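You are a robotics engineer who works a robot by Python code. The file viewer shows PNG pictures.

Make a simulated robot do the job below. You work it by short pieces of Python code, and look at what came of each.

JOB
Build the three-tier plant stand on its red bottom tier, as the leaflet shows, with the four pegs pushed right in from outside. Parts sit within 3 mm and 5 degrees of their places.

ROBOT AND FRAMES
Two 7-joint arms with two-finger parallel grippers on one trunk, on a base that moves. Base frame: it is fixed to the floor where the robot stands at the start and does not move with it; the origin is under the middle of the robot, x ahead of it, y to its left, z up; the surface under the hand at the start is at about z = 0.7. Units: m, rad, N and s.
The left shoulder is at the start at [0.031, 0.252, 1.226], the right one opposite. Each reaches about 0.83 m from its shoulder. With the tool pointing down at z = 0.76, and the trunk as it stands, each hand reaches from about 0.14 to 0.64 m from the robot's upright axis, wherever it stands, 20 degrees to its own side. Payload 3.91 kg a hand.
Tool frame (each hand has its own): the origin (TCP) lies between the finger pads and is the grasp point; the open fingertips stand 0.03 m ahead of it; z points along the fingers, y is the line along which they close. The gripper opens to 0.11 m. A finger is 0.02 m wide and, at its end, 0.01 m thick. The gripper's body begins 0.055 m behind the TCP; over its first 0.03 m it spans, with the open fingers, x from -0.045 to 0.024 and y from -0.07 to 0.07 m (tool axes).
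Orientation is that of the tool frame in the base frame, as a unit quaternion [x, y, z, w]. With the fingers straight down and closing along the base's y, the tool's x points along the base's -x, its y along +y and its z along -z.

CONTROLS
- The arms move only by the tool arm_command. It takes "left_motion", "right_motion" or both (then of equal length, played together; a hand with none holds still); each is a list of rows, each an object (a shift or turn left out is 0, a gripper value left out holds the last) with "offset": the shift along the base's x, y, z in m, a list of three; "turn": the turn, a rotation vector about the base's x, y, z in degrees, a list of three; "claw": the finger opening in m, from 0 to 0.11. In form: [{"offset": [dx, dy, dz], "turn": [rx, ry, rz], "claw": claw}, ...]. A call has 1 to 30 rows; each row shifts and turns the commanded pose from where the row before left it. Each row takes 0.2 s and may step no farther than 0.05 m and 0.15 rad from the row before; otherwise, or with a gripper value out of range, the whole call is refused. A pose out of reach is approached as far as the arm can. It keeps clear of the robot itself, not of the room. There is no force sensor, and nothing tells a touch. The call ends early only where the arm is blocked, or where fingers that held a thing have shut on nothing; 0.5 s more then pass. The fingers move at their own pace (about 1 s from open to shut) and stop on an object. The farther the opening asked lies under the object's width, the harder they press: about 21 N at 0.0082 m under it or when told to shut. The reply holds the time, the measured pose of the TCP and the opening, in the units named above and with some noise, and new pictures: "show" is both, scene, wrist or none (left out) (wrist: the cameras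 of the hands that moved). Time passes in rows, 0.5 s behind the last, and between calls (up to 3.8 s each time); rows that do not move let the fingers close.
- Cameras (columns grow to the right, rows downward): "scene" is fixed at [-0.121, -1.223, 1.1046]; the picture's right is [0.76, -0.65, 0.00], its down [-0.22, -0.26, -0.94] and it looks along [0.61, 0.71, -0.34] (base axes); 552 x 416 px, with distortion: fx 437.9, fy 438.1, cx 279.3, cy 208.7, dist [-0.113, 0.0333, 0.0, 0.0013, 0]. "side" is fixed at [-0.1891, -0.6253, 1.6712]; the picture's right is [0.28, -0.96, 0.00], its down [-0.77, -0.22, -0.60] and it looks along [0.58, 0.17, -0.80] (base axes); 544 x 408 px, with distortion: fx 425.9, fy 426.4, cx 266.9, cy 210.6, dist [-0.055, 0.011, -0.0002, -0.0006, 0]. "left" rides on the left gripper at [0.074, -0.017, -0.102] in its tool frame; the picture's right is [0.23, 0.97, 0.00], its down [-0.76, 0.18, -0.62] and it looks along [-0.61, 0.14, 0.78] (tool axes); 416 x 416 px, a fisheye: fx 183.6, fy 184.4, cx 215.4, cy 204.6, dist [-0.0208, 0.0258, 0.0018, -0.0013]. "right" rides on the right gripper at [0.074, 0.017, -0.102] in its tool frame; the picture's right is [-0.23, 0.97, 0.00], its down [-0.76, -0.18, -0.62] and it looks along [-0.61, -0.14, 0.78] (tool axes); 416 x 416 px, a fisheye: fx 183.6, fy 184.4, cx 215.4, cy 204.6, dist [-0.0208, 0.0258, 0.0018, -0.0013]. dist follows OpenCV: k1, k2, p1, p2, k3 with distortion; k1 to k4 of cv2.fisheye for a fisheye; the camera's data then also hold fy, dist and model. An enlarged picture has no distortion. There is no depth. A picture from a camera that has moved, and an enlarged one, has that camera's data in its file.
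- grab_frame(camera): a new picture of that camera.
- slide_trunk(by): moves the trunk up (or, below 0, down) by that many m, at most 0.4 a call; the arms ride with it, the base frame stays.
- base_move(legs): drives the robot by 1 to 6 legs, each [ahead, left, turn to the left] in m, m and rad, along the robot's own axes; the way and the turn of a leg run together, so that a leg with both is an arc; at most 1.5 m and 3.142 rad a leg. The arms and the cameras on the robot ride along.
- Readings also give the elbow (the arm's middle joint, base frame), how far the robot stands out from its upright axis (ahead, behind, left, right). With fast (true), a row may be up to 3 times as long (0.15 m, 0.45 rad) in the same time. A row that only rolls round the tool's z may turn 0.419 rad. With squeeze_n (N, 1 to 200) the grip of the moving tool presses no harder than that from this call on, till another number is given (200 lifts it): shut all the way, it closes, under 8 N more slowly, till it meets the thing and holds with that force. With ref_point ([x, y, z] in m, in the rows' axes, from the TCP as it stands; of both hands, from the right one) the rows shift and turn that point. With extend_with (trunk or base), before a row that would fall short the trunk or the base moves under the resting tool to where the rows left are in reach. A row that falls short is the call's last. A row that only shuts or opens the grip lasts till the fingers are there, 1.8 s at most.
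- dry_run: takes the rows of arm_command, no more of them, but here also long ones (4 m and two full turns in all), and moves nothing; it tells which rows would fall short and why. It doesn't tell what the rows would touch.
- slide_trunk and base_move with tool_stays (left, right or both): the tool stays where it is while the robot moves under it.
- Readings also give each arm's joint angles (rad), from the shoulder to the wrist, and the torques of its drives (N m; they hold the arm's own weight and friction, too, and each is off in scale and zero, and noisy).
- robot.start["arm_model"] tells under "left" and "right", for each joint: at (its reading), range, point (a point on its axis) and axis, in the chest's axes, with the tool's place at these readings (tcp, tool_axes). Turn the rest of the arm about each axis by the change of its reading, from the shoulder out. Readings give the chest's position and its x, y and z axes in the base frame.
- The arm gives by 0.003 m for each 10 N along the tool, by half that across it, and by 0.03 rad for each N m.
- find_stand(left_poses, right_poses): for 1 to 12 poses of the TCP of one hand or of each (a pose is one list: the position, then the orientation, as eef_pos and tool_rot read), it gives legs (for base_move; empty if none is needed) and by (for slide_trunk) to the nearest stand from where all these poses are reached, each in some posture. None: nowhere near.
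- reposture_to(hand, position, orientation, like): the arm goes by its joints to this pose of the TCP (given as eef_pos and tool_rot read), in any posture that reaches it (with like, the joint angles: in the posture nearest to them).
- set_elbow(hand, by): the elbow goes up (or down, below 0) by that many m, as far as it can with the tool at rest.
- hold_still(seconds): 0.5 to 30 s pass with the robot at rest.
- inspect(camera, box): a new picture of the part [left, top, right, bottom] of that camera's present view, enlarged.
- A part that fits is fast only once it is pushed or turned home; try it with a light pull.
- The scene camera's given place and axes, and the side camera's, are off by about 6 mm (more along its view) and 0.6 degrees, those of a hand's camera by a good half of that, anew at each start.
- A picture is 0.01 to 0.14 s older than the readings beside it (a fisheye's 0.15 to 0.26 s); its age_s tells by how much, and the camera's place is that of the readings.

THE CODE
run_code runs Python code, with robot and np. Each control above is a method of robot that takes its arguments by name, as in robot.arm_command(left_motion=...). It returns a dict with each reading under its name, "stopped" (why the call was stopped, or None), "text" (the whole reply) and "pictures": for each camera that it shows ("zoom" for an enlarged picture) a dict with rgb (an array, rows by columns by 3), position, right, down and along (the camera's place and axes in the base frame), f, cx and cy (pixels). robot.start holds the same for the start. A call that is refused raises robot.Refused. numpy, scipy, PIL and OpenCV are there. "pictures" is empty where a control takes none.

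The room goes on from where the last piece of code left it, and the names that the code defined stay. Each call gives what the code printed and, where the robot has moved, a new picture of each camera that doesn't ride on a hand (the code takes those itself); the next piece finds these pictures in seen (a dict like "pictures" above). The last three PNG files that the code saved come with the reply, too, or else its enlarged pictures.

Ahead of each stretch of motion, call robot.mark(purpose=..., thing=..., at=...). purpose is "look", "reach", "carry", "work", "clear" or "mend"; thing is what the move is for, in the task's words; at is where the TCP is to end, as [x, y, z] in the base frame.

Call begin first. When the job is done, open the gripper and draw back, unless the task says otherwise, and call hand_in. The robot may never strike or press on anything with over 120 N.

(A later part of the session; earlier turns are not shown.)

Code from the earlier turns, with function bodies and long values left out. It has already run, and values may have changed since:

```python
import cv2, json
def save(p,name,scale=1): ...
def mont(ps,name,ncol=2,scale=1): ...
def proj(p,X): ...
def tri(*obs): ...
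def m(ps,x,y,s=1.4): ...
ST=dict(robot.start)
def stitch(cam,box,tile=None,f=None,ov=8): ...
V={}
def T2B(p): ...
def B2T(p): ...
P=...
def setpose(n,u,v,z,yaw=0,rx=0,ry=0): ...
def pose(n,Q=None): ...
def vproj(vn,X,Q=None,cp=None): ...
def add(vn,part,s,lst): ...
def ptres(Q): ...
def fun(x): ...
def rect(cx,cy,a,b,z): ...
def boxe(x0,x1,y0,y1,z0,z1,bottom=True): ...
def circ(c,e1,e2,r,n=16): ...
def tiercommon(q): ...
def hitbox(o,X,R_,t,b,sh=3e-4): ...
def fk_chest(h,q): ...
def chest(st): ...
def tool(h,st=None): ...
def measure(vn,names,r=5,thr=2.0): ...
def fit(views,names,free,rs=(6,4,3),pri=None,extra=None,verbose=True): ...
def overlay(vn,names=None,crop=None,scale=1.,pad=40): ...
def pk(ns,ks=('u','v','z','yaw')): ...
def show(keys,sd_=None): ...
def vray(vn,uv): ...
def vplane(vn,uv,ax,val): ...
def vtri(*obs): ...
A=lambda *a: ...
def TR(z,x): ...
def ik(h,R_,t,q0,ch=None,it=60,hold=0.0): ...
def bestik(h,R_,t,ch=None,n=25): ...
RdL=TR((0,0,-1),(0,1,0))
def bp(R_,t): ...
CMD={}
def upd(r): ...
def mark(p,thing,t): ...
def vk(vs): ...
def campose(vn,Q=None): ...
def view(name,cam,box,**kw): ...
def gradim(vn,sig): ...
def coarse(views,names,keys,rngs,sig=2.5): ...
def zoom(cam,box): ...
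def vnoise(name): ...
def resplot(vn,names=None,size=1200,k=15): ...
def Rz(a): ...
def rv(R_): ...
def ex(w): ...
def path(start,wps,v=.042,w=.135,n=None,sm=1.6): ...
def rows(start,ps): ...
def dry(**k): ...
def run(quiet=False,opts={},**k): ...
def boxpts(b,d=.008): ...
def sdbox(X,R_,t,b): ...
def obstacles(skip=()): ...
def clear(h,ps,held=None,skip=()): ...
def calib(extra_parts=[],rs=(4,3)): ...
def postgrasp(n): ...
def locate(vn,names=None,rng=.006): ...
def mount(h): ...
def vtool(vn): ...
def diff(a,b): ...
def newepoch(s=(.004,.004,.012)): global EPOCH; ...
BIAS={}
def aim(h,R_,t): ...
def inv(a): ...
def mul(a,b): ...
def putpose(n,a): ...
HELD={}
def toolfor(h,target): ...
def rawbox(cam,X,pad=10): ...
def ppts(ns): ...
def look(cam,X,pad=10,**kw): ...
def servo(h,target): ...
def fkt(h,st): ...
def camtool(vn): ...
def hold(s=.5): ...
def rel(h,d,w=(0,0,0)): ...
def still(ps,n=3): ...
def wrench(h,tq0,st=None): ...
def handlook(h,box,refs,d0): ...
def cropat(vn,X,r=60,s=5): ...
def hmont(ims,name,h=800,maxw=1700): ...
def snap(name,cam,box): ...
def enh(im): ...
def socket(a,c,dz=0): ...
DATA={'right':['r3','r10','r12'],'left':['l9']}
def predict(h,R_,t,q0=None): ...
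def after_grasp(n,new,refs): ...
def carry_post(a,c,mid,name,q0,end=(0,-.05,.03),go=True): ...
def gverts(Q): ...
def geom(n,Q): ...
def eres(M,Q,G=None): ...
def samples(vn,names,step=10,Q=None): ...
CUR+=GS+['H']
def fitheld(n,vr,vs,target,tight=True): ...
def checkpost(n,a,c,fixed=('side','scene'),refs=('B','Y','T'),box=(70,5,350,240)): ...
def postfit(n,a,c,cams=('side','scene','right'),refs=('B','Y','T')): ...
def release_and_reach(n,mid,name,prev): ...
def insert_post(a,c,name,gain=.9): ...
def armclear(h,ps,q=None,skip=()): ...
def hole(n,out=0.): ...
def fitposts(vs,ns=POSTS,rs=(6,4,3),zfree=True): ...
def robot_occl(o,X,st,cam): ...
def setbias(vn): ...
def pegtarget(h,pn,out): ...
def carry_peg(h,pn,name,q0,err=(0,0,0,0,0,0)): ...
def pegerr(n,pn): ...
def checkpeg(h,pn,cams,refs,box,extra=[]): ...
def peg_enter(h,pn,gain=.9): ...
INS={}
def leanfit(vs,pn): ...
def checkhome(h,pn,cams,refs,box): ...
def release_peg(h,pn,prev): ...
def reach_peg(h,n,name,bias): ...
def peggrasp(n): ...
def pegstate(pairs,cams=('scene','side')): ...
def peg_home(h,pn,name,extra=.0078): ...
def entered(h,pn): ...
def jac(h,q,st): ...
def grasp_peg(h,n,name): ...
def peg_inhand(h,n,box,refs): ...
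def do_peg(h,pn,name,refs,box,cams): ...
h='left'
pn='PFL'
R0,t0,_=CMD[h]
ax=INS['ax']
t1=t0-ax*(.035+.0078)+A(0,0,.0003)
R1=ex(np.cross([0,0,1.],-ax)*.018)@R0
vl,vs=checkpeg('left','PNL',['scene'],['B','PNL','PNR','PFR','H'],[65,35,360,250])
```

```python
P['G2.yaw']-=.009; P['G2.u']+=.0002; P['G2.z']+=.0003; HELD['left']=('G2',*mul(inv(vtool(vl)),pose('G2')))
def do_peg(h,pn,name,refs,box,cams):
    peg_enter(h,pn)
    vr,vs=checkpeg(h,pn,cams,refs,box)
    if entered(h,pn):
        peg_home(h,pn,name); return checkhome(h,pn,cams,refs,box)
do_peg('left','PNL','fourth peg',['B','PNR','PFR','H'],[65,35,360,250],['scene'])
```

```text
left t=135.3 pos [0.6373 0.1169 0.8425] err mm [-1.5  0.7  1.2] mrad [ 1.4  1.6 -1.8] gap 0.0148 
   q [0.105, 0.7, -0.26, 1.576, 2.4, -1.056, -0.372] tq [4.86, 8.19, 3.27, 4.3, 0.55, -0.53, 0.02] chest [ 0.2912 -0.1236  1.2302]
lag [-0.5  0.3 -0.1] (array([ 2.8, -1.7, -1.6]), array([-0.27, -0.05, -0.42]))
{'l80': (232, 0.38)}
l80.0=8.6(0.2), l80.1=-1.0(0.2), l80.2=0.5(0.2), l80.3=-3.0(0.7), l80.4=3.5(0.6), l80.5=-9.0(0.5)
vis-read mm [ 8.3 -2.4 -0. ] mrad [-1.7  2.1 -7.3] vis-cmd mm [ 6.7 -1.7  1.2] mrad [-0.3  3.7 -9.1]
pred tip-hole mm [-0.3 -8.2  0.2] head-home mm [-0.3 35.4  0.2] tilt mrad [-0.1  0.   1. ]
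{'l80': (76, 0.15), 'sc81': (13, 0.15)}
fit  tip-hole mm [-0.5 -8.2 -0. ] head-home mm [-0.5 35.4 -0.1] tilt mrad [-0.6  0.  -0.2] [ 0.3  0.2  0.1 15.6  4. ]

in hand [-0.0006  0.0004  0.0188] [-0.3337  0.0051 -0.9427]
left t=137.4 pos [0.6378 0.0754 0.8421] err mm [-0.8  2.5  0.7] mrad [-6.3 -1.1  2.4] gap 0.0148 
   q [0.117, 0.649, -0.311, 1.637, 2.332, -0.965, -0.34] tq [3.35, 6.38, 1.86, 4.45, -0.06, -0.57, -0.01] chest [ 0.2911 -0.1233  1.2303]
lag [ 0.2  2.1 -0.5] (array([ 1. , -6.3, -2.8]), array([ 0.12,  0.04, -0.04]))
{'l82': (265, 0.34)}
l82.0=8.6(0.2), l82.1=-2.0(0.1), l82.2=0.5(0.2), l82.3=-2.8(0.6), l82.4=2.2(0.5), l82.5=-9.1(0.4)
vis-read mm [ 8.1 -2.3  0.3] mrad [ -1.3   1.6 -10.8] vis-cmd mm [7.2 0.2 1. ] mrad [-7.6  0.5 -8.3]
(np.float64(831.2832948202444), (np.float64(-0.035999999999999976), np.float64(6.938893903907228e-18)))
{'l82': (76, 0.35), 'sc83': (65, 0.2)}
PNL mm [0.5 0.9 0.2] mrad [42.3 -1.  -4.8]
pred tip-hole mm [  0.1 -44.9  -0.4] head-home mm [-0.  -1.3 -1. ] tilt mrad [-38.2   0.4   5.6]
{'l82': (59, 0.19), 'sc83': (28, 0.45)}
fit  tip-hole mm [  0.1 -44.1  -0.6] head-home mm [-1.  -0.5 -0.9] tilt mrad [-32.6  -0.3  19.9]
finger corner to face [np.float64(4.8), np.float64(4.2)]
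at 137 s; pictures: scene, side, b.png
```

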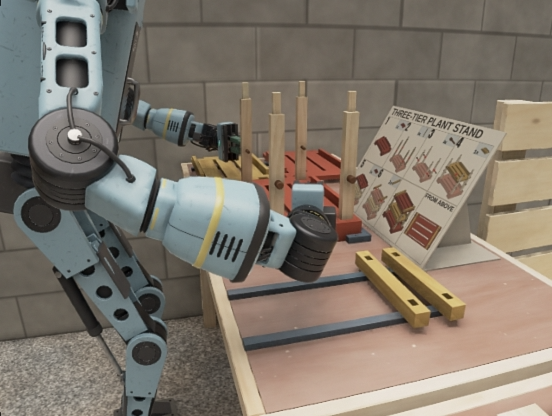

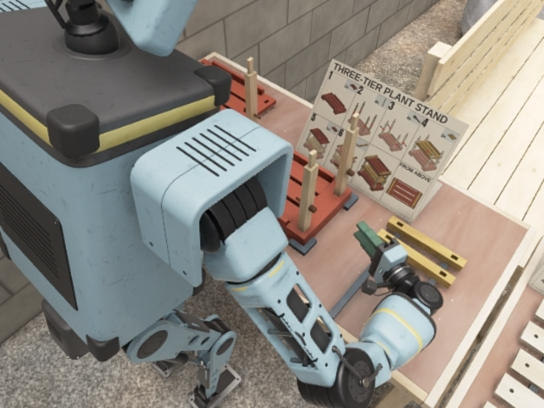

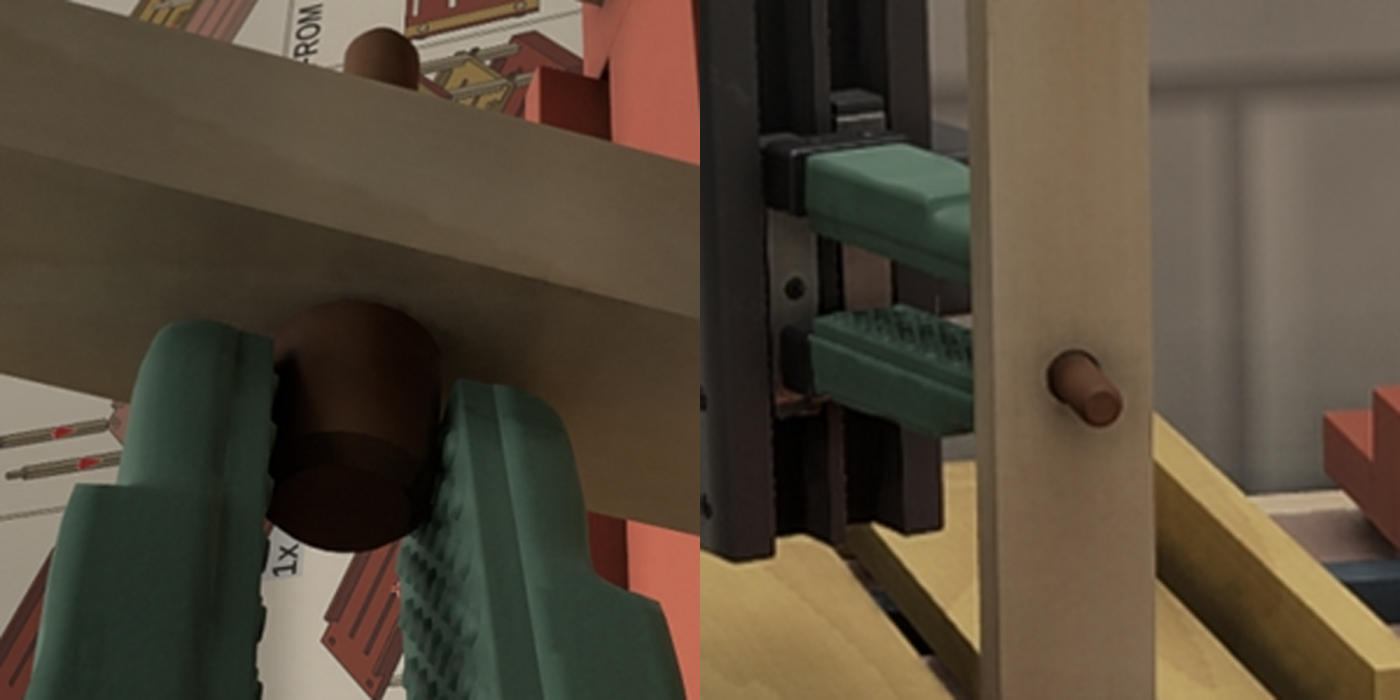

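```python
def tiergrasp(n,dz=0):
    R_,t=pose(n); return Rz(P[n+'.yaw'])@RdL,t+A(0,0,.010+dz)
def swivel(h,R_,t,q,step):
    Rn,tn,pts,ax=fk_chest(h,q); J=np.r_[np.cross(ax,tn-pts).T,ax.T]; nv=np.linalg.svd(J)[2][-1]
    if (fk_chest(h,q+nv*.01)[2][3]-pts[3])@chest(ST)[0][2]<0: nv=-nv
    return ik(h,R_,t,q+nv*step)
q=A(1.12,.15,-1.17,1.56,.84,-1.77,-.4); tl_=A(.722,-.132,.872)
q,e,pts=ik('left',RdL,tl_,q)
for i in range(4): q,e,pts=swivel('left',RdL,tl_,q,-.2)
for i in range(16):
    X=pts[3]+(pts[5]-pts[3])*np.linspace(0,1,20)[:,None]; ds=np.min([sdbox(X,*pose('PNL'),b) for b in geom('PNL',P)[1]],0)
    print(q.round(2),pts[3].round(3),'axis dist %.3f at %.2f'%(ds.min(),ds.argmin()/19)); q,e,pts=swivel('left',RdL,tl_,q,.2)
R0,t0,_=CMD['left']; Rg,tg=tiergrasp('Y')
b=path((R0,t0,.027),[(None,t0+A(0,.045,0),None,.6),(Rg,tg+A(0,0,.06),.0547),(Rg,tg+A(0,0,.025),None,.3),(Rg,tg)],w=.145)
print(clear('left',b)); q=armclear('left',b)
c=path(b[-1],[(None,tg+A(0,0,.06)),(None,(.69,.27,1.06)),(None,(.722,-.132,1.06))]); q=armclear('left',c,q)
d=path(c[-1],[(None,tl_)]); armclear('left',d,q)
print(robot.dry_run(left_motion=rows(CMD['left'],b[1::2]+[b[-1]]+c[1::2]+[c[-1]]+d[1::2]+[d[-1]]))['text'])
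```

```text
[ 0.88 -0.09 -0.76  1.47  0.38 -1.97 -0.73] [0.517 0.079 0.968] axis dist 0.047 at 0.47
[ 0.94 -0.03 -0.85  1.47  0.5  -1.93 -0.65] [0.532 0.096 0.978] axis dist 0.035 at 0.47
[ 1.01  0.02 -0.95  1.47  0.62 -1.88 -0.57] [0.547 0.112 0.991] axis dist 0.024 at 0.47
[ 1.08  0.06 -1.05  1.47  0.74 -1.83 -0.49] [0.561 0.125 1.006] axis dist 0.016 at 0.47
[ 1.16  0.1  -1.16  1.47  0.85 -1.76 -0.43] [0.575 0.137 1.023] axis dist 0.018 at 0.42
[ 1.24  0.13 -1.27  1.47  0.95 -1.69 -0.37] [0.589 0.146 1.043] axis dist 0.028 at 0.42
[ 1.32  0.15 -1.38  1.47  1.05 -1.61 -0.32] [0.602 0.152 1.065] axis dist 0.041 at 0.47
[ 1.41  0.17 -1.5   1.47  1.15 -1.53 -0.27] [0.613 0.156 1.088] axis dist 0.053 at 0.47
[ 1.5   0.17 -1.62  1.47  1.25 -1.44 -0.24] [0.623 0.156 1.112] axis dist 0.066 at 0.53
[ 1.59  0.16 -1.74  1.47  1.34 -1.35 -0.21] [0.631 0.153 1.137] axis dist 0.078 at 0.53
[ 1.68  0.14 -1.86  1.47  1.43 -1.25 -0.19] [0.637 0.147 1.162] axis dist 0.090 at 0.58
[ 1.76  0.11 -1.97  1.47  1.53 -1.16 -0.18] [0.641 0.138 1.187] axis dist 0.101 at 0.58
[ 1.84  0.07 -2.08  1.47  1.63 -1.06 -0.19] [0.643 0.127 1.211] axis dist 0.112 at 0.63
[ 1.92  0.02 -2.19  1.47  1.73 -0.97 -0.2 ] [0.643 0.113 1.233] axis dist 0.121 at 0.63
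[ 1.99 -0.04 -2.3   1.47  1.85 -0.87 -0.22] [0.64  0.096 1.253] axis dist 0.130 at 0.68
[ 2.05 -0.09 -2.39  1.47  1.97 -0.79 -0.26] [0.636 0.079 1.27 ] axis dist 0.137 at 0.68
fing-Y -6@21, fing-G2 5@0, fing-table 7@22, fing-PNL 12@0 /23 rows
  q end [ 0.54  1.02 -0.76  1.65  0.97 -1.23 -1.1 ] min [ 0.11  0.66 -0.76  1.47  0.97 -1.44 -1.1 ] max [ 0.58  1.11 -0.26  1.79  2.37 -0.97 -0.34] elbow [0.38 0.4  1.05] fore-Y 34@1
  q end [ 1.54  0.11 -1.13  1.6   1.26 -1.97 -0.21] min [ 0.54  0.11 -1.13  1.6   0.98 -2.01 -1.09] max [ 1.54  1.18 -0.56  2.02  1.39 -1.25 -0.21] elbow [0.63 0.14 1.14] upper-wall 44@5, fore-wall 44@5
  q end [ 1.29  0.15 -1.33  1.47  1.01 -1.64 -0.33] min [ 1.29  0.12 -1.33  1.47  1.01 -1.95 -0.33] max [ 1.53  0.15 -1.14  1.6   1.25 -1.64 -0.22] elbow [0.6  0.15 1.06] fore-PNL -35@6
every row is in reach
at 137 s; pictures: scene, side
```

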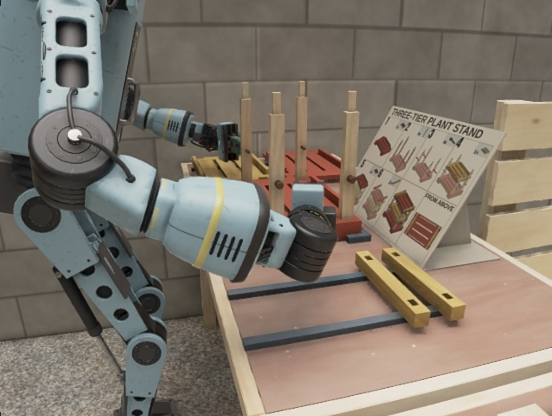

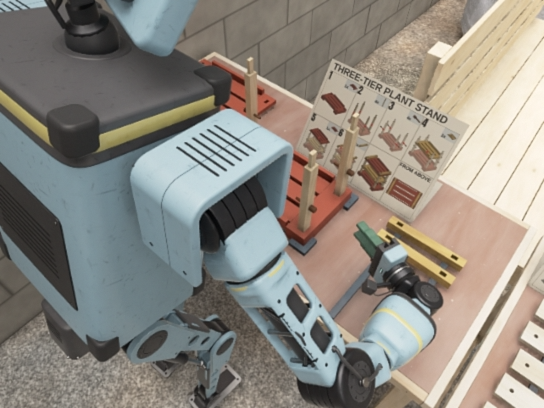

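```python
release_peg('left','PNL','fourth peg')
R0,t0,_=CMD['left']; Rg,tg=tiergrasp('Y'); d=predict('left',Rg,tg,[.54,1.02,-.76,1.65,.97,-1.23,-1.1])+A(-.001,.0005,.0005,0,0,0); BIAS['left']=(ex(d[3:]),d[:3]); ST['off_left']=d[:3]
Rc_,tc_=aim('left',Rg,tg)
b=path(CMD['left'],[(None,t0+A(0,.035,0),None,.6),(Rc_,tc_+A(0,0,.058),.0547),(Rc_,tc_+A(0,0,.028),None,.3)],w=.145)
print(clear('left',b)); armclear('left',b)
mark('reach','yellow middle tier',tc_); run(left=still(b))
vl=handlook('left',[60,30,350,250],['Y','T'],d[:3]); setbias(vl); print('to grasp',diff(vtool(vl),tiergrasp('Y')))
save(overlay(vl,scale=1300),'a.png')
```

```text
left t=138.7 pos [0.638  0.0832 0.8423] err mm [-0.7  0.2  0.9] mrad [ 3.7 -3.1 -0.4] gap 0.0266 
   q [0.115, 0.66, -0.298, 1.628, 2.335, -0.979, -0.346] tq [4.38, 7.07, 2.92, 4.34, 0.55, -0.57, 0.04] chest [ 0.2912 -0.1235  1.2302]
predicted vis-read [ 9.1 -1.  -2.4 -3.1  0.7 -7.6] q [ 0.54  1.02 -0.76  1.65  0.97 -1.23 -1.1 ] rms 0.75
fing-G2 5@0, fing-Y 10@21, fing-PNL 17@0 /22 rows
  q end [ 0.52  1.09 -0.73  1.75  1.   -1.27 -1.05] min [ 0.11  0.67 -0.73  1.48  1.   -1.43 -1.05] max [ 0.55  1.13 -0.26  1.82  2.37 -1.   -0.35] elbow [0.37 0.41 1.06] fore-Y 34@1
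left t=143.8 pos [0.6355 0.2975 0.7678] err mm [-1.3 -0.3  1.4] mrad [ 1.9 -2.5  6.7] gap 0.055 
   q [0.506, 1.08, -0.714, 1.751, 0.993, -1.274, -1.051] tq [7.38, 11.88, 5.24, 2.3, -0.27, -0.23, 0.07] chest [ 0.2885 -0.1239  1.2314]
{'l84': (145, 0.35)}
l84.0=11.7(0.1), l84.1=-0.4(0.2), l84.2=0.1(0.1), l84.3=-1.6(0.8), l84.4=0.3(0.6), l84.5=-6.0(0.6)
vis-read mm [11.1  0.6 -2.3] mrad [-0.9  2.6 -6.6] vis-cmd mm [ 9.7  0.3 -0.9] mrad [1.  0.1 0.1]
to grasp mm [ 1.7  0.8 29. ] mrad [ 4.2 -0.6  7.6]
at 144 s; pictures: scene, side, a.png
```

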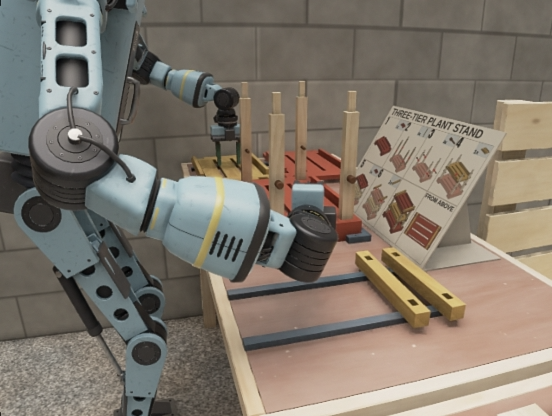

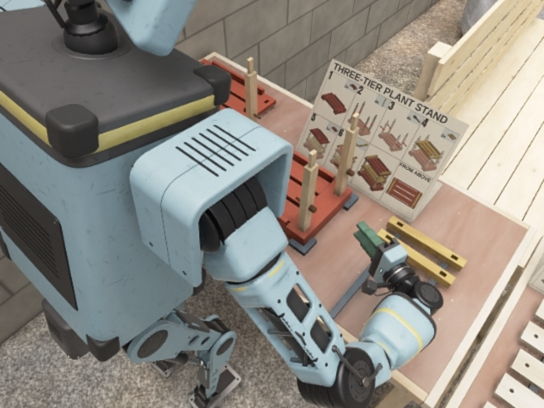

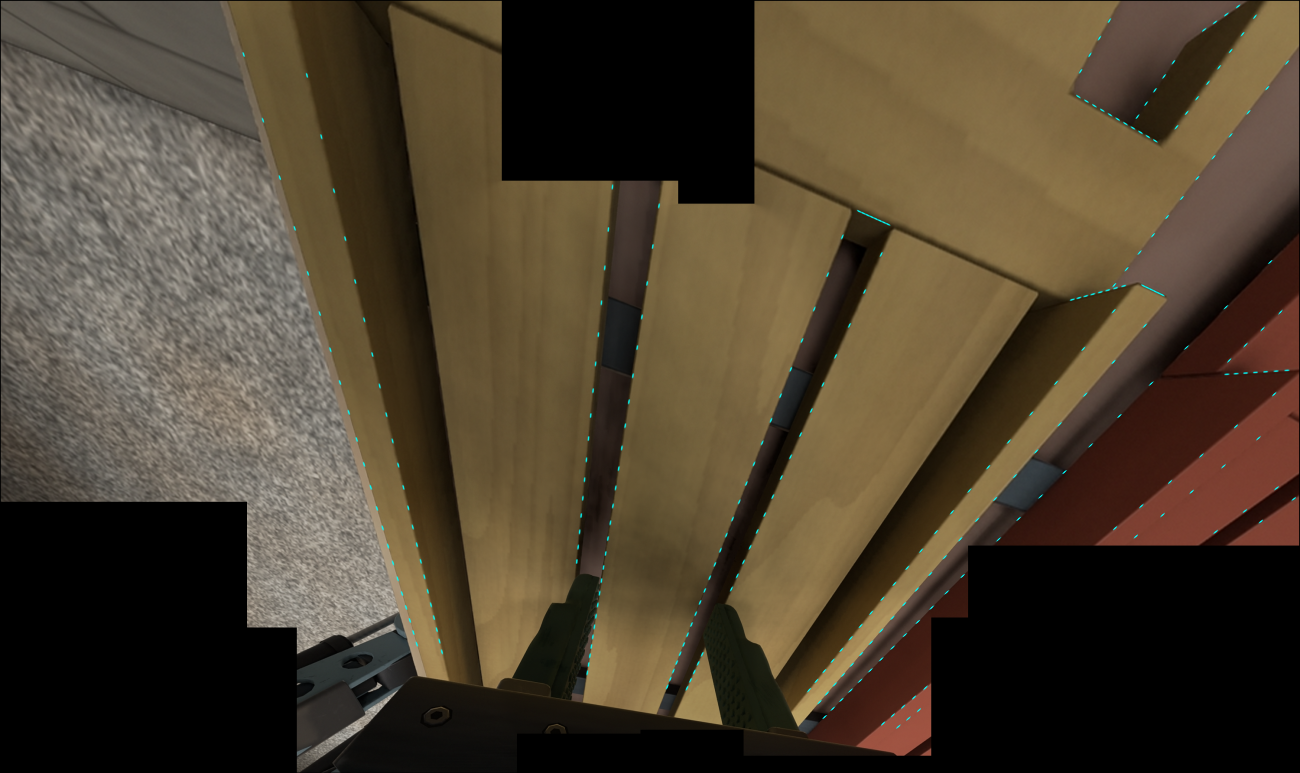

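```python
DATA['left'].append(vl)
def fingerover(vn,h,toolpose,size=900,y0=.00045):
    R_,t=toolpose; g=ST[h+'_finger_gap']/2; E_=np.array(boxe(-.01,.01,y0+g,y0+g+.01,0,.029)+boxe(-.01,.01,y0-g-.01,y0-g,0,.029))@R_.T+t
    uv=vproj(vn,E_.reshape(-1,3)); l,tp=np.maximum(uv.min(0)-40,0).astype(int); r,b=(uv.max(0)+40).astype(int); im=V[vn]['rgb'][tp:b,l:r]; s=size/im.shape[1]
    im=cv2.resize((255*(im/255.)**.7).astype(np.uint8),None,fx=s,fy=s,interpolation=cv2.INTER_CUBIC)
    for p,q in((uv-[l,tp]+.5)*s).reshape(-1,2,2): cv2.line(im,tuple(p.astype(int)),tuple(q.astype(int)),(0,255,255),1,cv2.LINE_AA)
    return im
vsn=look('scene',vtool(vl)[1]+np.array([[.06,0,.03],[-.06,0,-.05]]),5)
mont([fingerover(vl,'left',vtool(vl),1300),fingerover(vsn,'left',vtool(vl),1000)],'a.png',ncol=1)
```

```text
at 144 s; pictures: a.png
```

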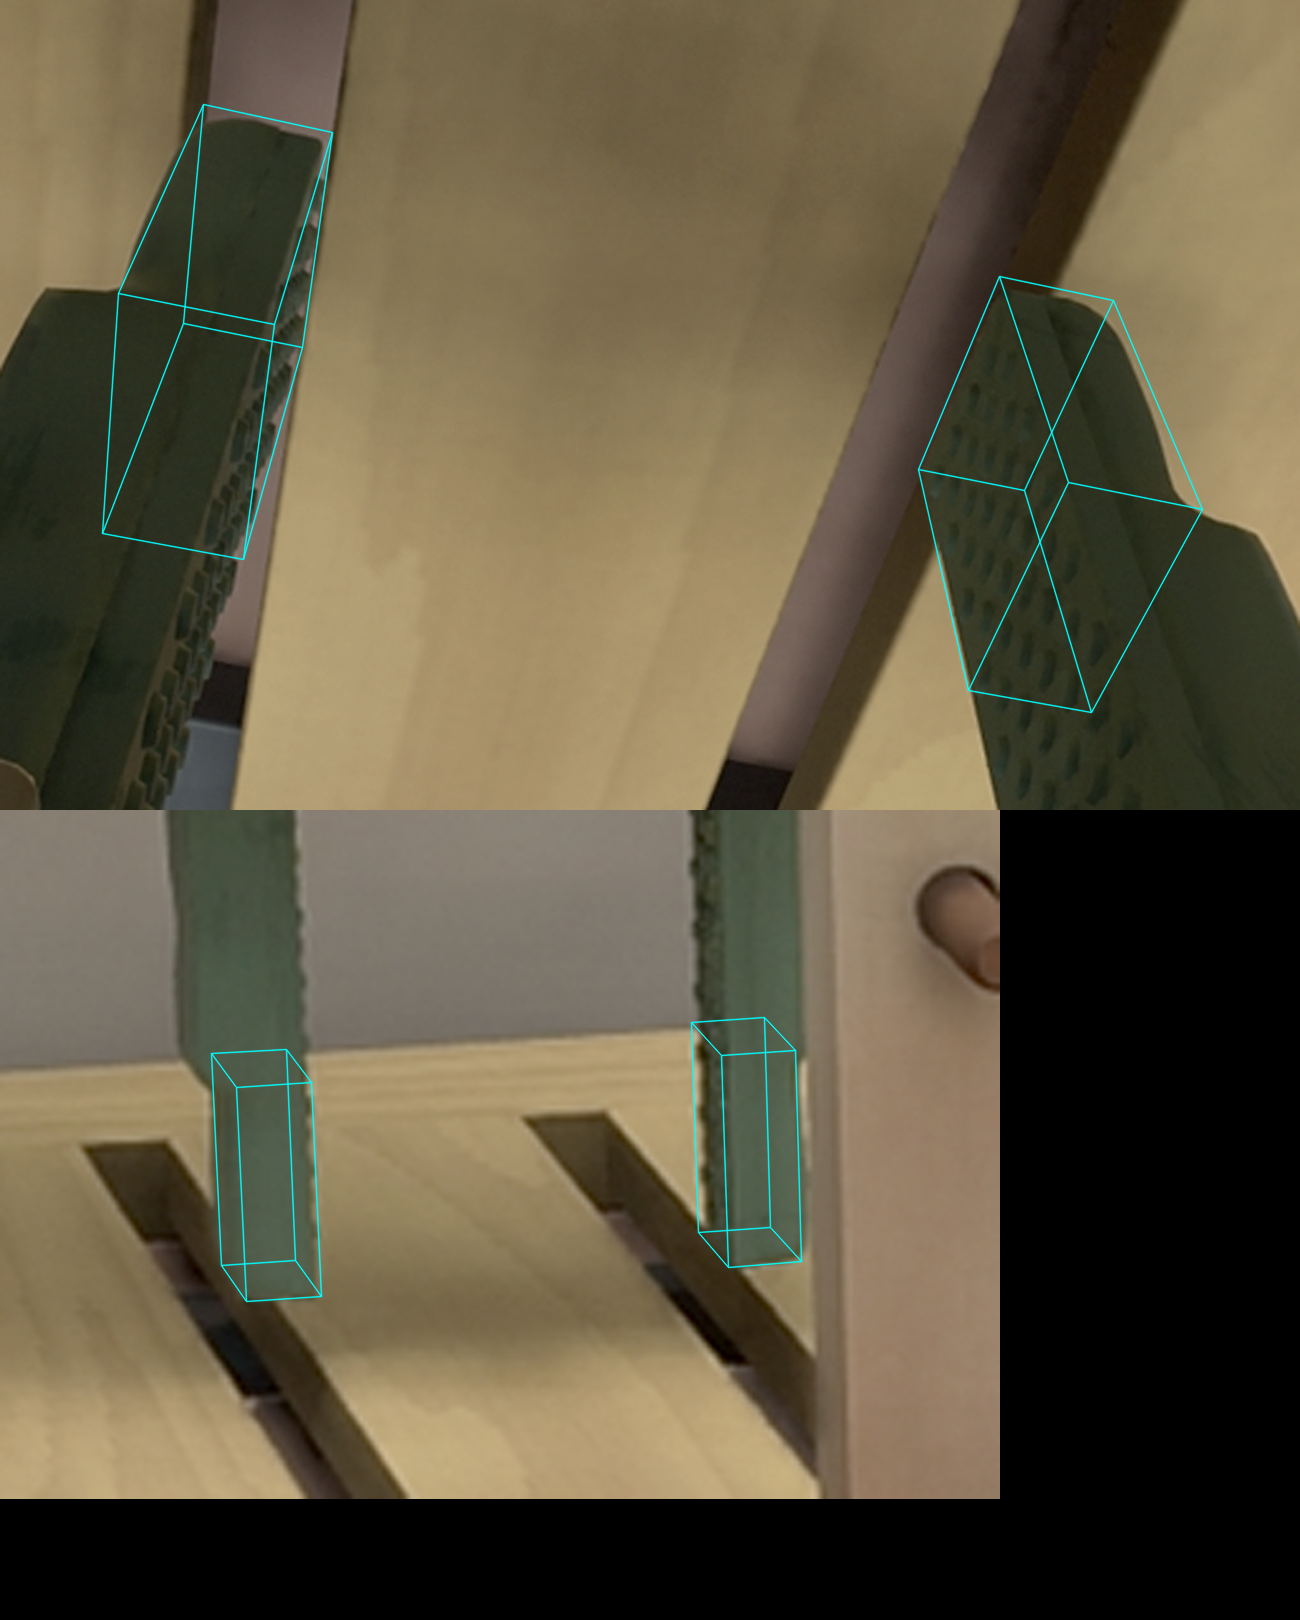

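```python
def enter_slots(n,name,gain=.9):
    h='left'; tq=list(ST[h+'_joint torques']); e0=tool(h)[1]-CMD[h][1]; R0,t0,g=CMD[h]
    Rc_,tc_=aim(h,*tiergrasp(n)); tc_[0]-=.0003; tc_[:2]=t0[:2]+gain*(tc_[:2]-t0[:2])
    run(left=still([(Rc_,tc_+A(0,0,z),g) for z in(.026,.023,.021,.019,.016)],3)); de=tool(h)[1]-CMD[h][1]-e0; print('lag',de*1000,wrench(h,tq))
    vl=handlook('left',[60,30,350,250],[x for x in('Y','T') if x in CUR],ST['off_left']); d=vtool(vl)[1]-tiergrasp(n)[1]; print('to grasp',diff(vtool(vl),tiergrasp(n)))
    save(fingerover(vl,'left',vtool(vl),900),'a.png')
    if d[2]>.0185 or abs(d[0]+.0003)>.0015: print('not in'); return None
    tc_[0]-=(d[0]+.0003)*.5
    run(left=still(path(CMD[h],[(Rc_,tc_,None,.2)],sm=.8)+[(Rc_,tc_,0.)],2)); print(wrench(h,tq))
    vl=handlook('left',[60,30,350,250],[n],ST['off_left']); print('grasp',diff(vtool(vl),tiergrasp(n))); setbias(vl)
    HELD['left']=(n,*mul(inv(vtool(vl)),pose(n))); save(fingerover(vl,'left',vtool(vl),900),'b.png'); return vl
vl=enter_slots('Y','yellow middle tier')
```

```text
left t=145.5 pos [0.6345 0.298  0.7557] err mm [-0.6  1.   2.2] mrad [ 0.6 -4.3  2.7] gap 0.054 
   q [0.497, 1.068, -0.721, 1.728, 0.984, -1.25, -1.073] tq [6.51, 11.12, 4.52, 1.48, -0.42, 0.16, 0.06] chest [ 0.288  -0.1241  1.2314]
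lag [0.7646 1.2741 0.86  ] (array([ 1.4,  0.6, -5.2]), array([-0.15, -0.15, -0.01]))
{'l86': (127, 0.34)}
l86.0=11.5(0.1), l86.1=1.5(0.2), l86.2=-0.7(0.1), l86.3=-0.1(0.8), l86.4=-0.5(0.6), l86.5=-6.4(0.7)
vis-read mm [10.3  0.2 -0.1] mrad [ 0.6  2.3 -7.3] vis-cmd mm [9.8 1.2 2.1] mrad [ 1.1 -2.1 -4.7]
to grasp mm [-0.1  1.  19. ] mrad [ 0.1 -2.2 -4.7]
not in
at 146 s; pictures: scene, side, a.png
```

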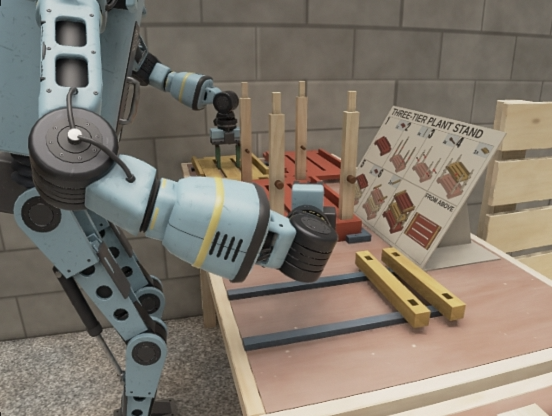

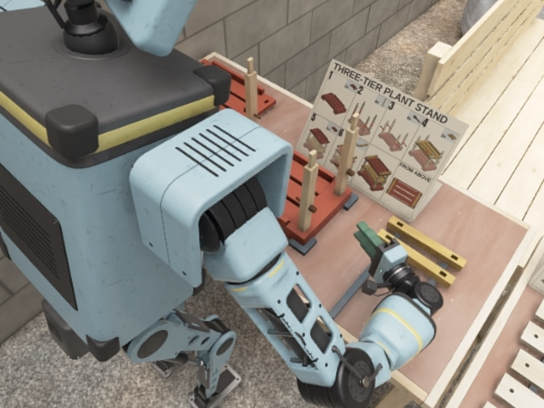

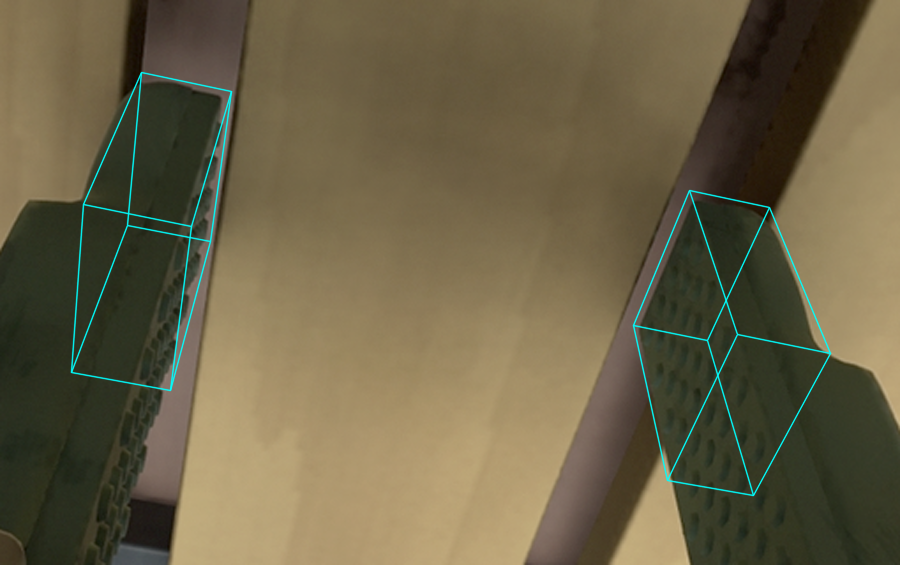

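```python
R_,t=vtool('l86'); vsn=look('scene',t+np.array([[.06,0,.03],[-.06,0,-.05]]),5)
def gam(im,g=.6): return (255*(im/255.)**g).astype(np.uint8)
ims=[gam(zoom('scene',rawbox('scene',t+R_@A(0,s*.032,.026),9))['rgb']) for s in(-1,1)]+[gam(zoom('left',rawbox('left',tool('left')[1]+R_@A(0,s*.032,.026),22))['rgb']) for s in(-1,1)]
mont(ims,'a.png',scale=1.5)
print(V['l84']['st']['left_joint torques'],ST['left_joint torques'])
sd_=fit(['l84','l86'],['Y'],['s1','s2'],rs=(4,3)); show(['s1','s2'],sd_)
```

```text
[7.38, 11.88, 5.24, 2.3, -0.27, -0.23, 0.07] [6.51, 11.12, 4.52, 1.48, -0.42, 0.16, 0.06]
{'l84': (121, 0.37), 'l86': (112, 0.32)}
s1=25.7(0.0), s2=38.4(0.0)
at 146 s; pictures: a.png
```

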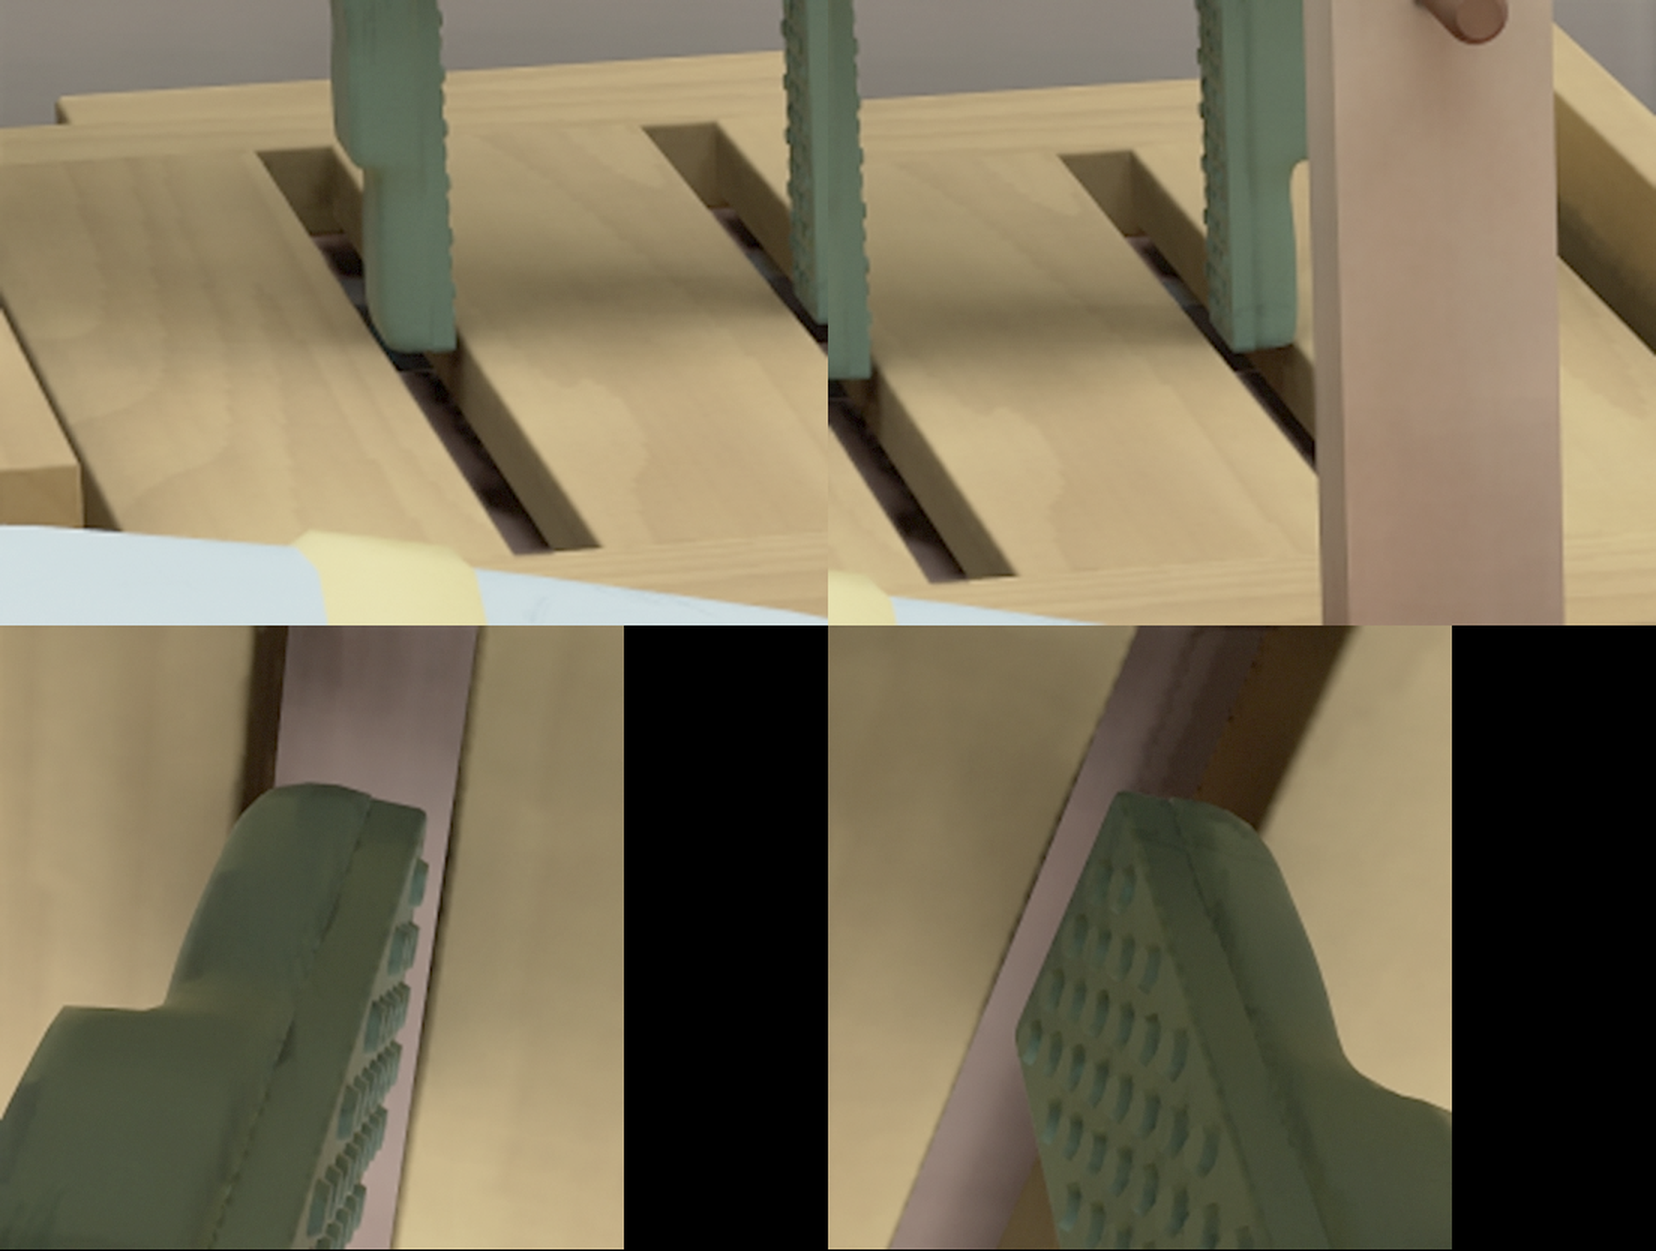

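```python
tqY=V['l84']['st']['left_joint torques']; R0,t0,g=CMD['left']
run(left=still([(R0,t0+A(0,0,-.002),g),(R0,t0+A(0,0,-.004),g),(R0,t0+A(0,0,-.005),.0517),(R0,t0+A(0,0,-.007),.0517)],3)); print(wrench('left',tqY))
vl=handlook('left',[60,30,350,250],['Y'],ST['off_left']); print('to grasp',diff(vtool(vl),tiergrasp('Y')))
def slotpics(vl):
    R_,t=vtool(vl); ims=[gam(zoom('scene',rawbox('scene',t+R_@A(0,s*.032,.018),9))['rgb']) for s in(-1,1)]+[gam(zoom('left',rawbox('left',tool('left')[1]+R_@A(0,s*.032,.02),22))['rgb']) for s in(-1,1)]
    mont(ims,'a.png',scale=1.1)
slotpics(vl)
```

```text
left t=147.0 pos [0.6347 0.2981 0.7496] err mm [-0.4  1.1  3.1] mrad [-3.4  0.6  7.1] gap 0.0521 
   q [0.497, 1.052, -0.726, 1.702, 0.981, -1.239, -1.084] tq [7.31, 10.74, 4.78, 1.9, -0.24, -0.22, -0.01] chest [ 0.2883 -0.1239  1.2314]
(array([ 3.9, -0.9, -3.6]), array([ 0.11,  0.77, -0.08]))
{'l88': (102, 0.44)}
l88.0=10.3(0.1), l88.1=0.6(0.2), l88.2=0.1(0.1), l88.3=1.5(0.8), l88.4=1.5(0.8), l88.5=-5.2(0.8)
vis-read mm [ 9.8 -0.1 -2. ] mrad [ 2.9  1.5 -7.7] vis-cmd mm [9.4 1.  1.1] mrad [-0.5  2.1 -0.6]
to grasp mm [-0.5  0.8 11. ] mrad [-1.5  1.9 -0.7]
at 147 s; pictures: scene, side, a.png
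```

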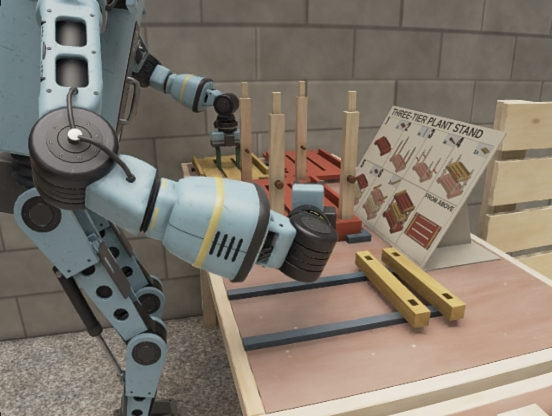

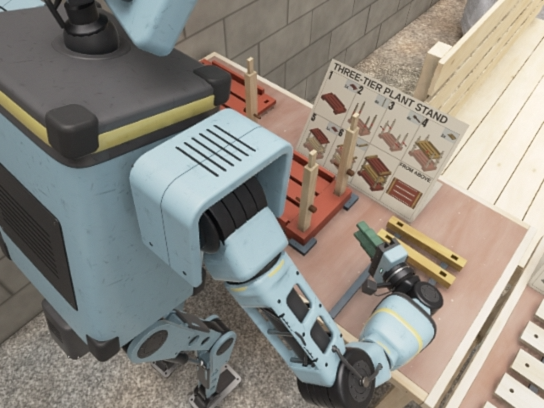

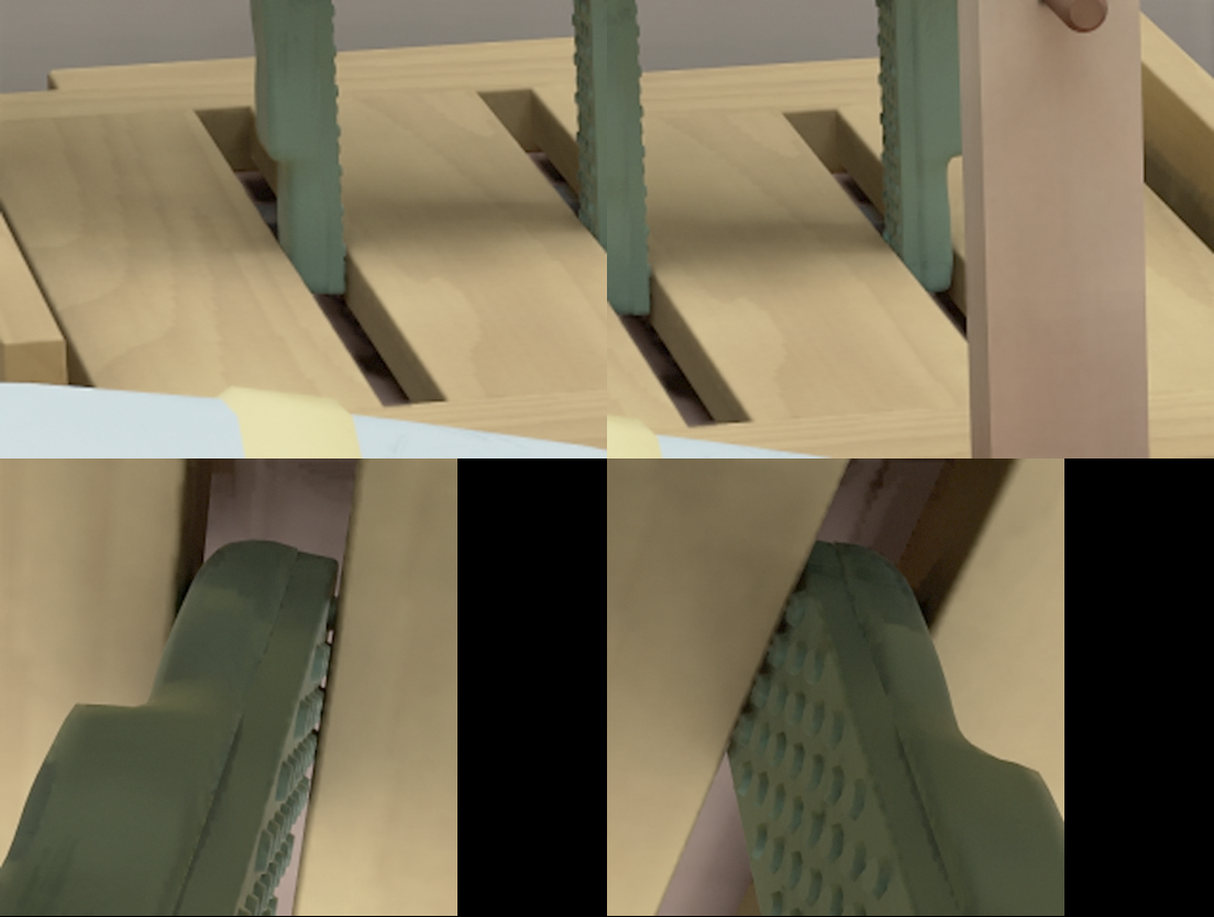

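```python
R0,t0,g=CMD['left']
run(left=still([(R0,t0+A(0,0,-z),g) for z in(.003,.006,.0085)],3)); print(wrench('left',tqY))
vl=handlook('left',[60,30,350,250],['Y'],ST['off_left']); print('to grasp',diff(vtool(vl),tiergrasp('Y'))); slotpics(vl)
```

```text
left t=148.3 pos [0.6337 0.2983 0.7397] err mm [-1.4  1.3  1.7] mrad [-2.8 -2.2  7.1] gap 0.0521 
   q [0.494, 1.038, -0.733, 1.677, 0.97, -1.223, -1.094] tq [5.65, 11.44, 4.02, 2.03, -0.13, -0.42, -0.01] chest [ 0.2886 -0.1239  1.2314]
(array([-2.2, -0. , -2.4]), array([-0.07, -0.17, -0.08]))
{'l89': (86, 0.57)}
l89.0=10.5(0.1), l89.1=0.6(0.2), l89.2=0.2(0.1), l89.3=1.3(1.1), l89.4=1.9(0.7), l89.5=-3.9(0.7)
vis-read mm [10.8  0.3 -1. ] mrad [-0.2  5.  -6.8] vis-cmd mm [9.4 1.6 0.7] mrad [-3.   2.9  0.3]
to grasp mm [-0.4  1.3  2.1] mrad [-4.   2.7  0.2]
at 148 s; pictures: scene, side, a.png
```

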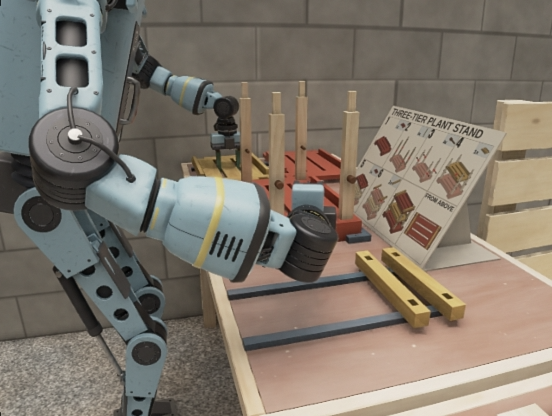

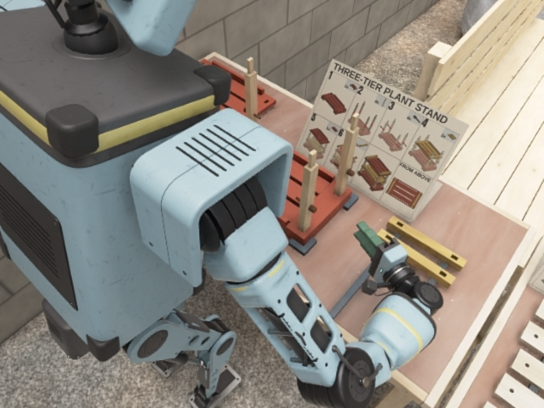

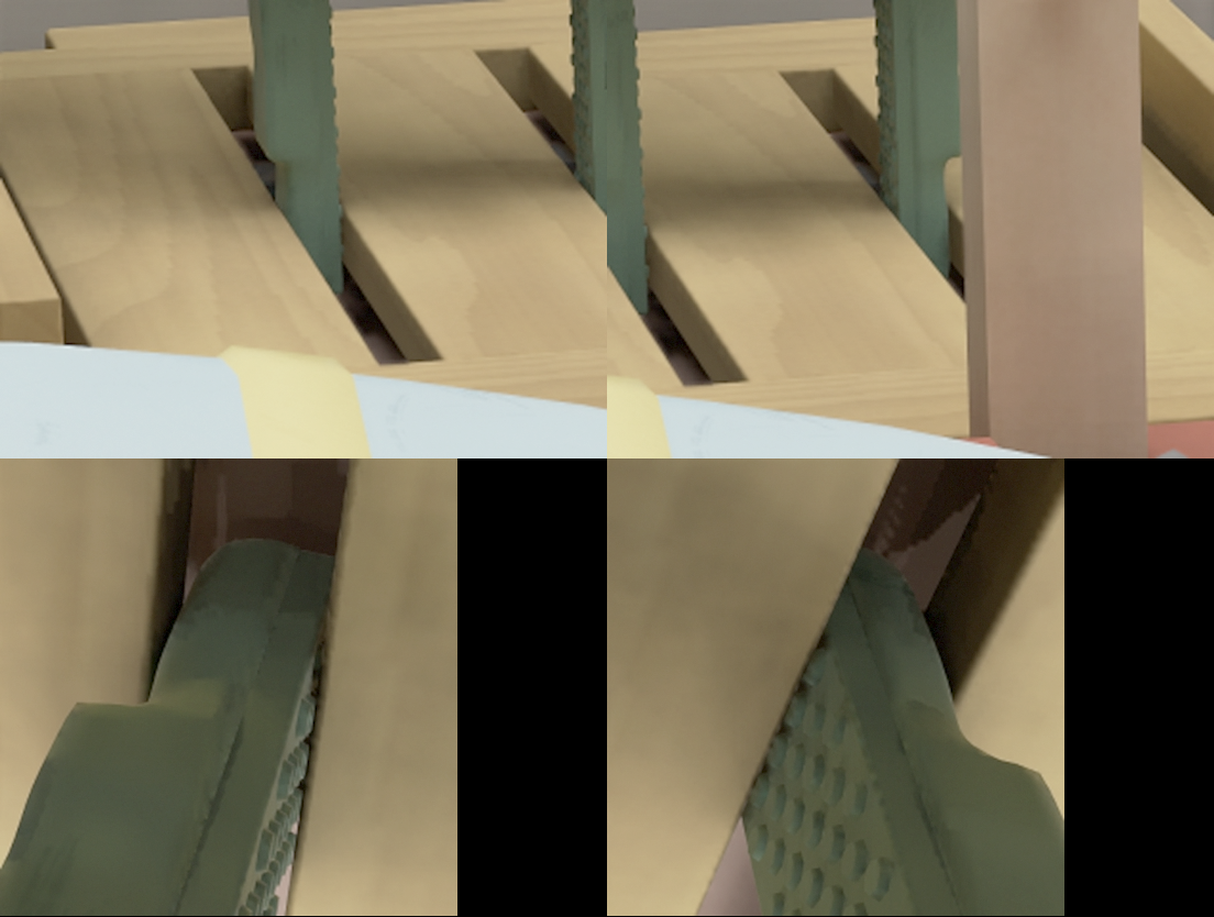

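```python
R0,t0,g=CMD['left']
run(left=[(R0,t0,0.)]*2)
vl=handlook('left',[60,30,350,250],['Y'],ST['off_left']); print('grasp',diff(vtool(vl),tiergrasp('Y'))); setbias(vl)
HELD['left']=('Ym',*mul(inv(vtool(vl)),pose('Y'))); HY0=HELD['left']; VY0=vl; putpose('Ym',pose('Y')); CUR.remove('Y'); CUR.append('Ym')
ZSH=P['B.z']-.033+.27; ZTOP=ZSH+.042
def tiertarget(zbottom): return pose('B')[0],A(P['B.u'],P['B.v'],zbottom+.015)
assert .049<ST['left_finger_gap']<.0525
R1,t1=toolfor('left',tiertarget(ZTOP+.02)); d=predict('left',R1,t1,[1.7,.15,-1.4,1.6,1.45,-1.8,-.2])+A(-.001,.0005,-.002,0,0,.002); BIAS['left']=(ex(d[3:]),d[:3]); ST['off_left']=d[:3]; R1,t1=aim('left',R1,t1)
pr=path(CMD['left'],[(None,t0+A(0,0,.03),None,.4),(None,(.69,.285,1.02),None,.85),(None,(.705,.255,t1[2]+.008),None,.85),(R1,t1+A(0,.03,.008),None,.85),(R1,t1,None,.4)],sm=2)
print(clear('left',pr,HELD['left'],['Ym'])); armclear('left',pr,skip=['Ym']); t_=dry(left=pr); assert t_.startswith('every'),t_
mark('carry','yellow middle tier',toolfor('left',tiertarget(P['B.z']-.033+.134))[1]); run(left=still(pr,1)); print('elbow',B2T(ST['left_elbow']))
hmont([robot.grab_frame(camera=c)['pictures'][c] for c in('left','right')],'c.png',600)
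```

```text
left t=149.1 pos [0.6335 0.2981 0.7397] err mm [-1.6  1.1  1.7] mrad [-2.8 -2.2  7.1] gap 0.0519 
   q [0.494, 1.038, -0.733, 1.677, 0.97, -1.222, -1.093] tq [7.75, 11.17, 4.66, 1.98, -0.38, -0.31, 0.09] chest [ 0.2884 -0.124   1.2314]
{'l90': (85, 0.45)}
l90.0=10.6(0.1), l90.1=1.0(0.2), l90.2=0.0(0.1), l90.3=0.8(1.1), l90.4=0.2(0.7), l90.5=-3.5(0.7)
vis-read mm [11.   0.6 -1.2] mrad [-1.   2.9 -5.8] vis-cmd mm [9.4 1.7 0.5] mrad [-3.8  0.7  1.3]
grasp mm [-0.5  1.5  1.9] mrad [-4.9  0.6  1.2]
predicted vis-read [ 6.7  0.1 -1.  -2.1  1.8 -7. ] q [ 1.73  0.17 -1.34  1.56  1.47 -1.78 -0.22] rms 0.72
fing-table 12@0, held-table 15@0, held-PNR 23@24, held-PFR 23@24, held-PNL 24@24, held-PFL 24@24 /25 rows
  q end [ 1.59  0.12 -1.14  1.58  1.3  -1.96 -0.23] min [ 0.5   0.12 -1.14  1.58  0.97 -2.01 -1.09] max [ 1.59  1.17 -0.55  1.96  1.44 -1.23 -0.23] elbow [0.63 0.14 1.16] upper-wall 46@6, fore-wall 46@6
left t=154.8 pos [ 0.7248 -0.1323  1.0754] err mm [1.2 1.2 1.6] mrad [4.4 0.1 6.9] gap 0.0519 
   q [1.794, 0.178, -1.391, 1.587, 1.524, -1.744, -0.176] tq [19.43, -0.51, 8.22, -0.43, -0.25, -0.19, -0.01] chest [ 0.2895 -0.1235  1.2298]
elbow [0.6412 0.1587 1.2155]
at 155 s; pictures: scene, side, c.png
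```

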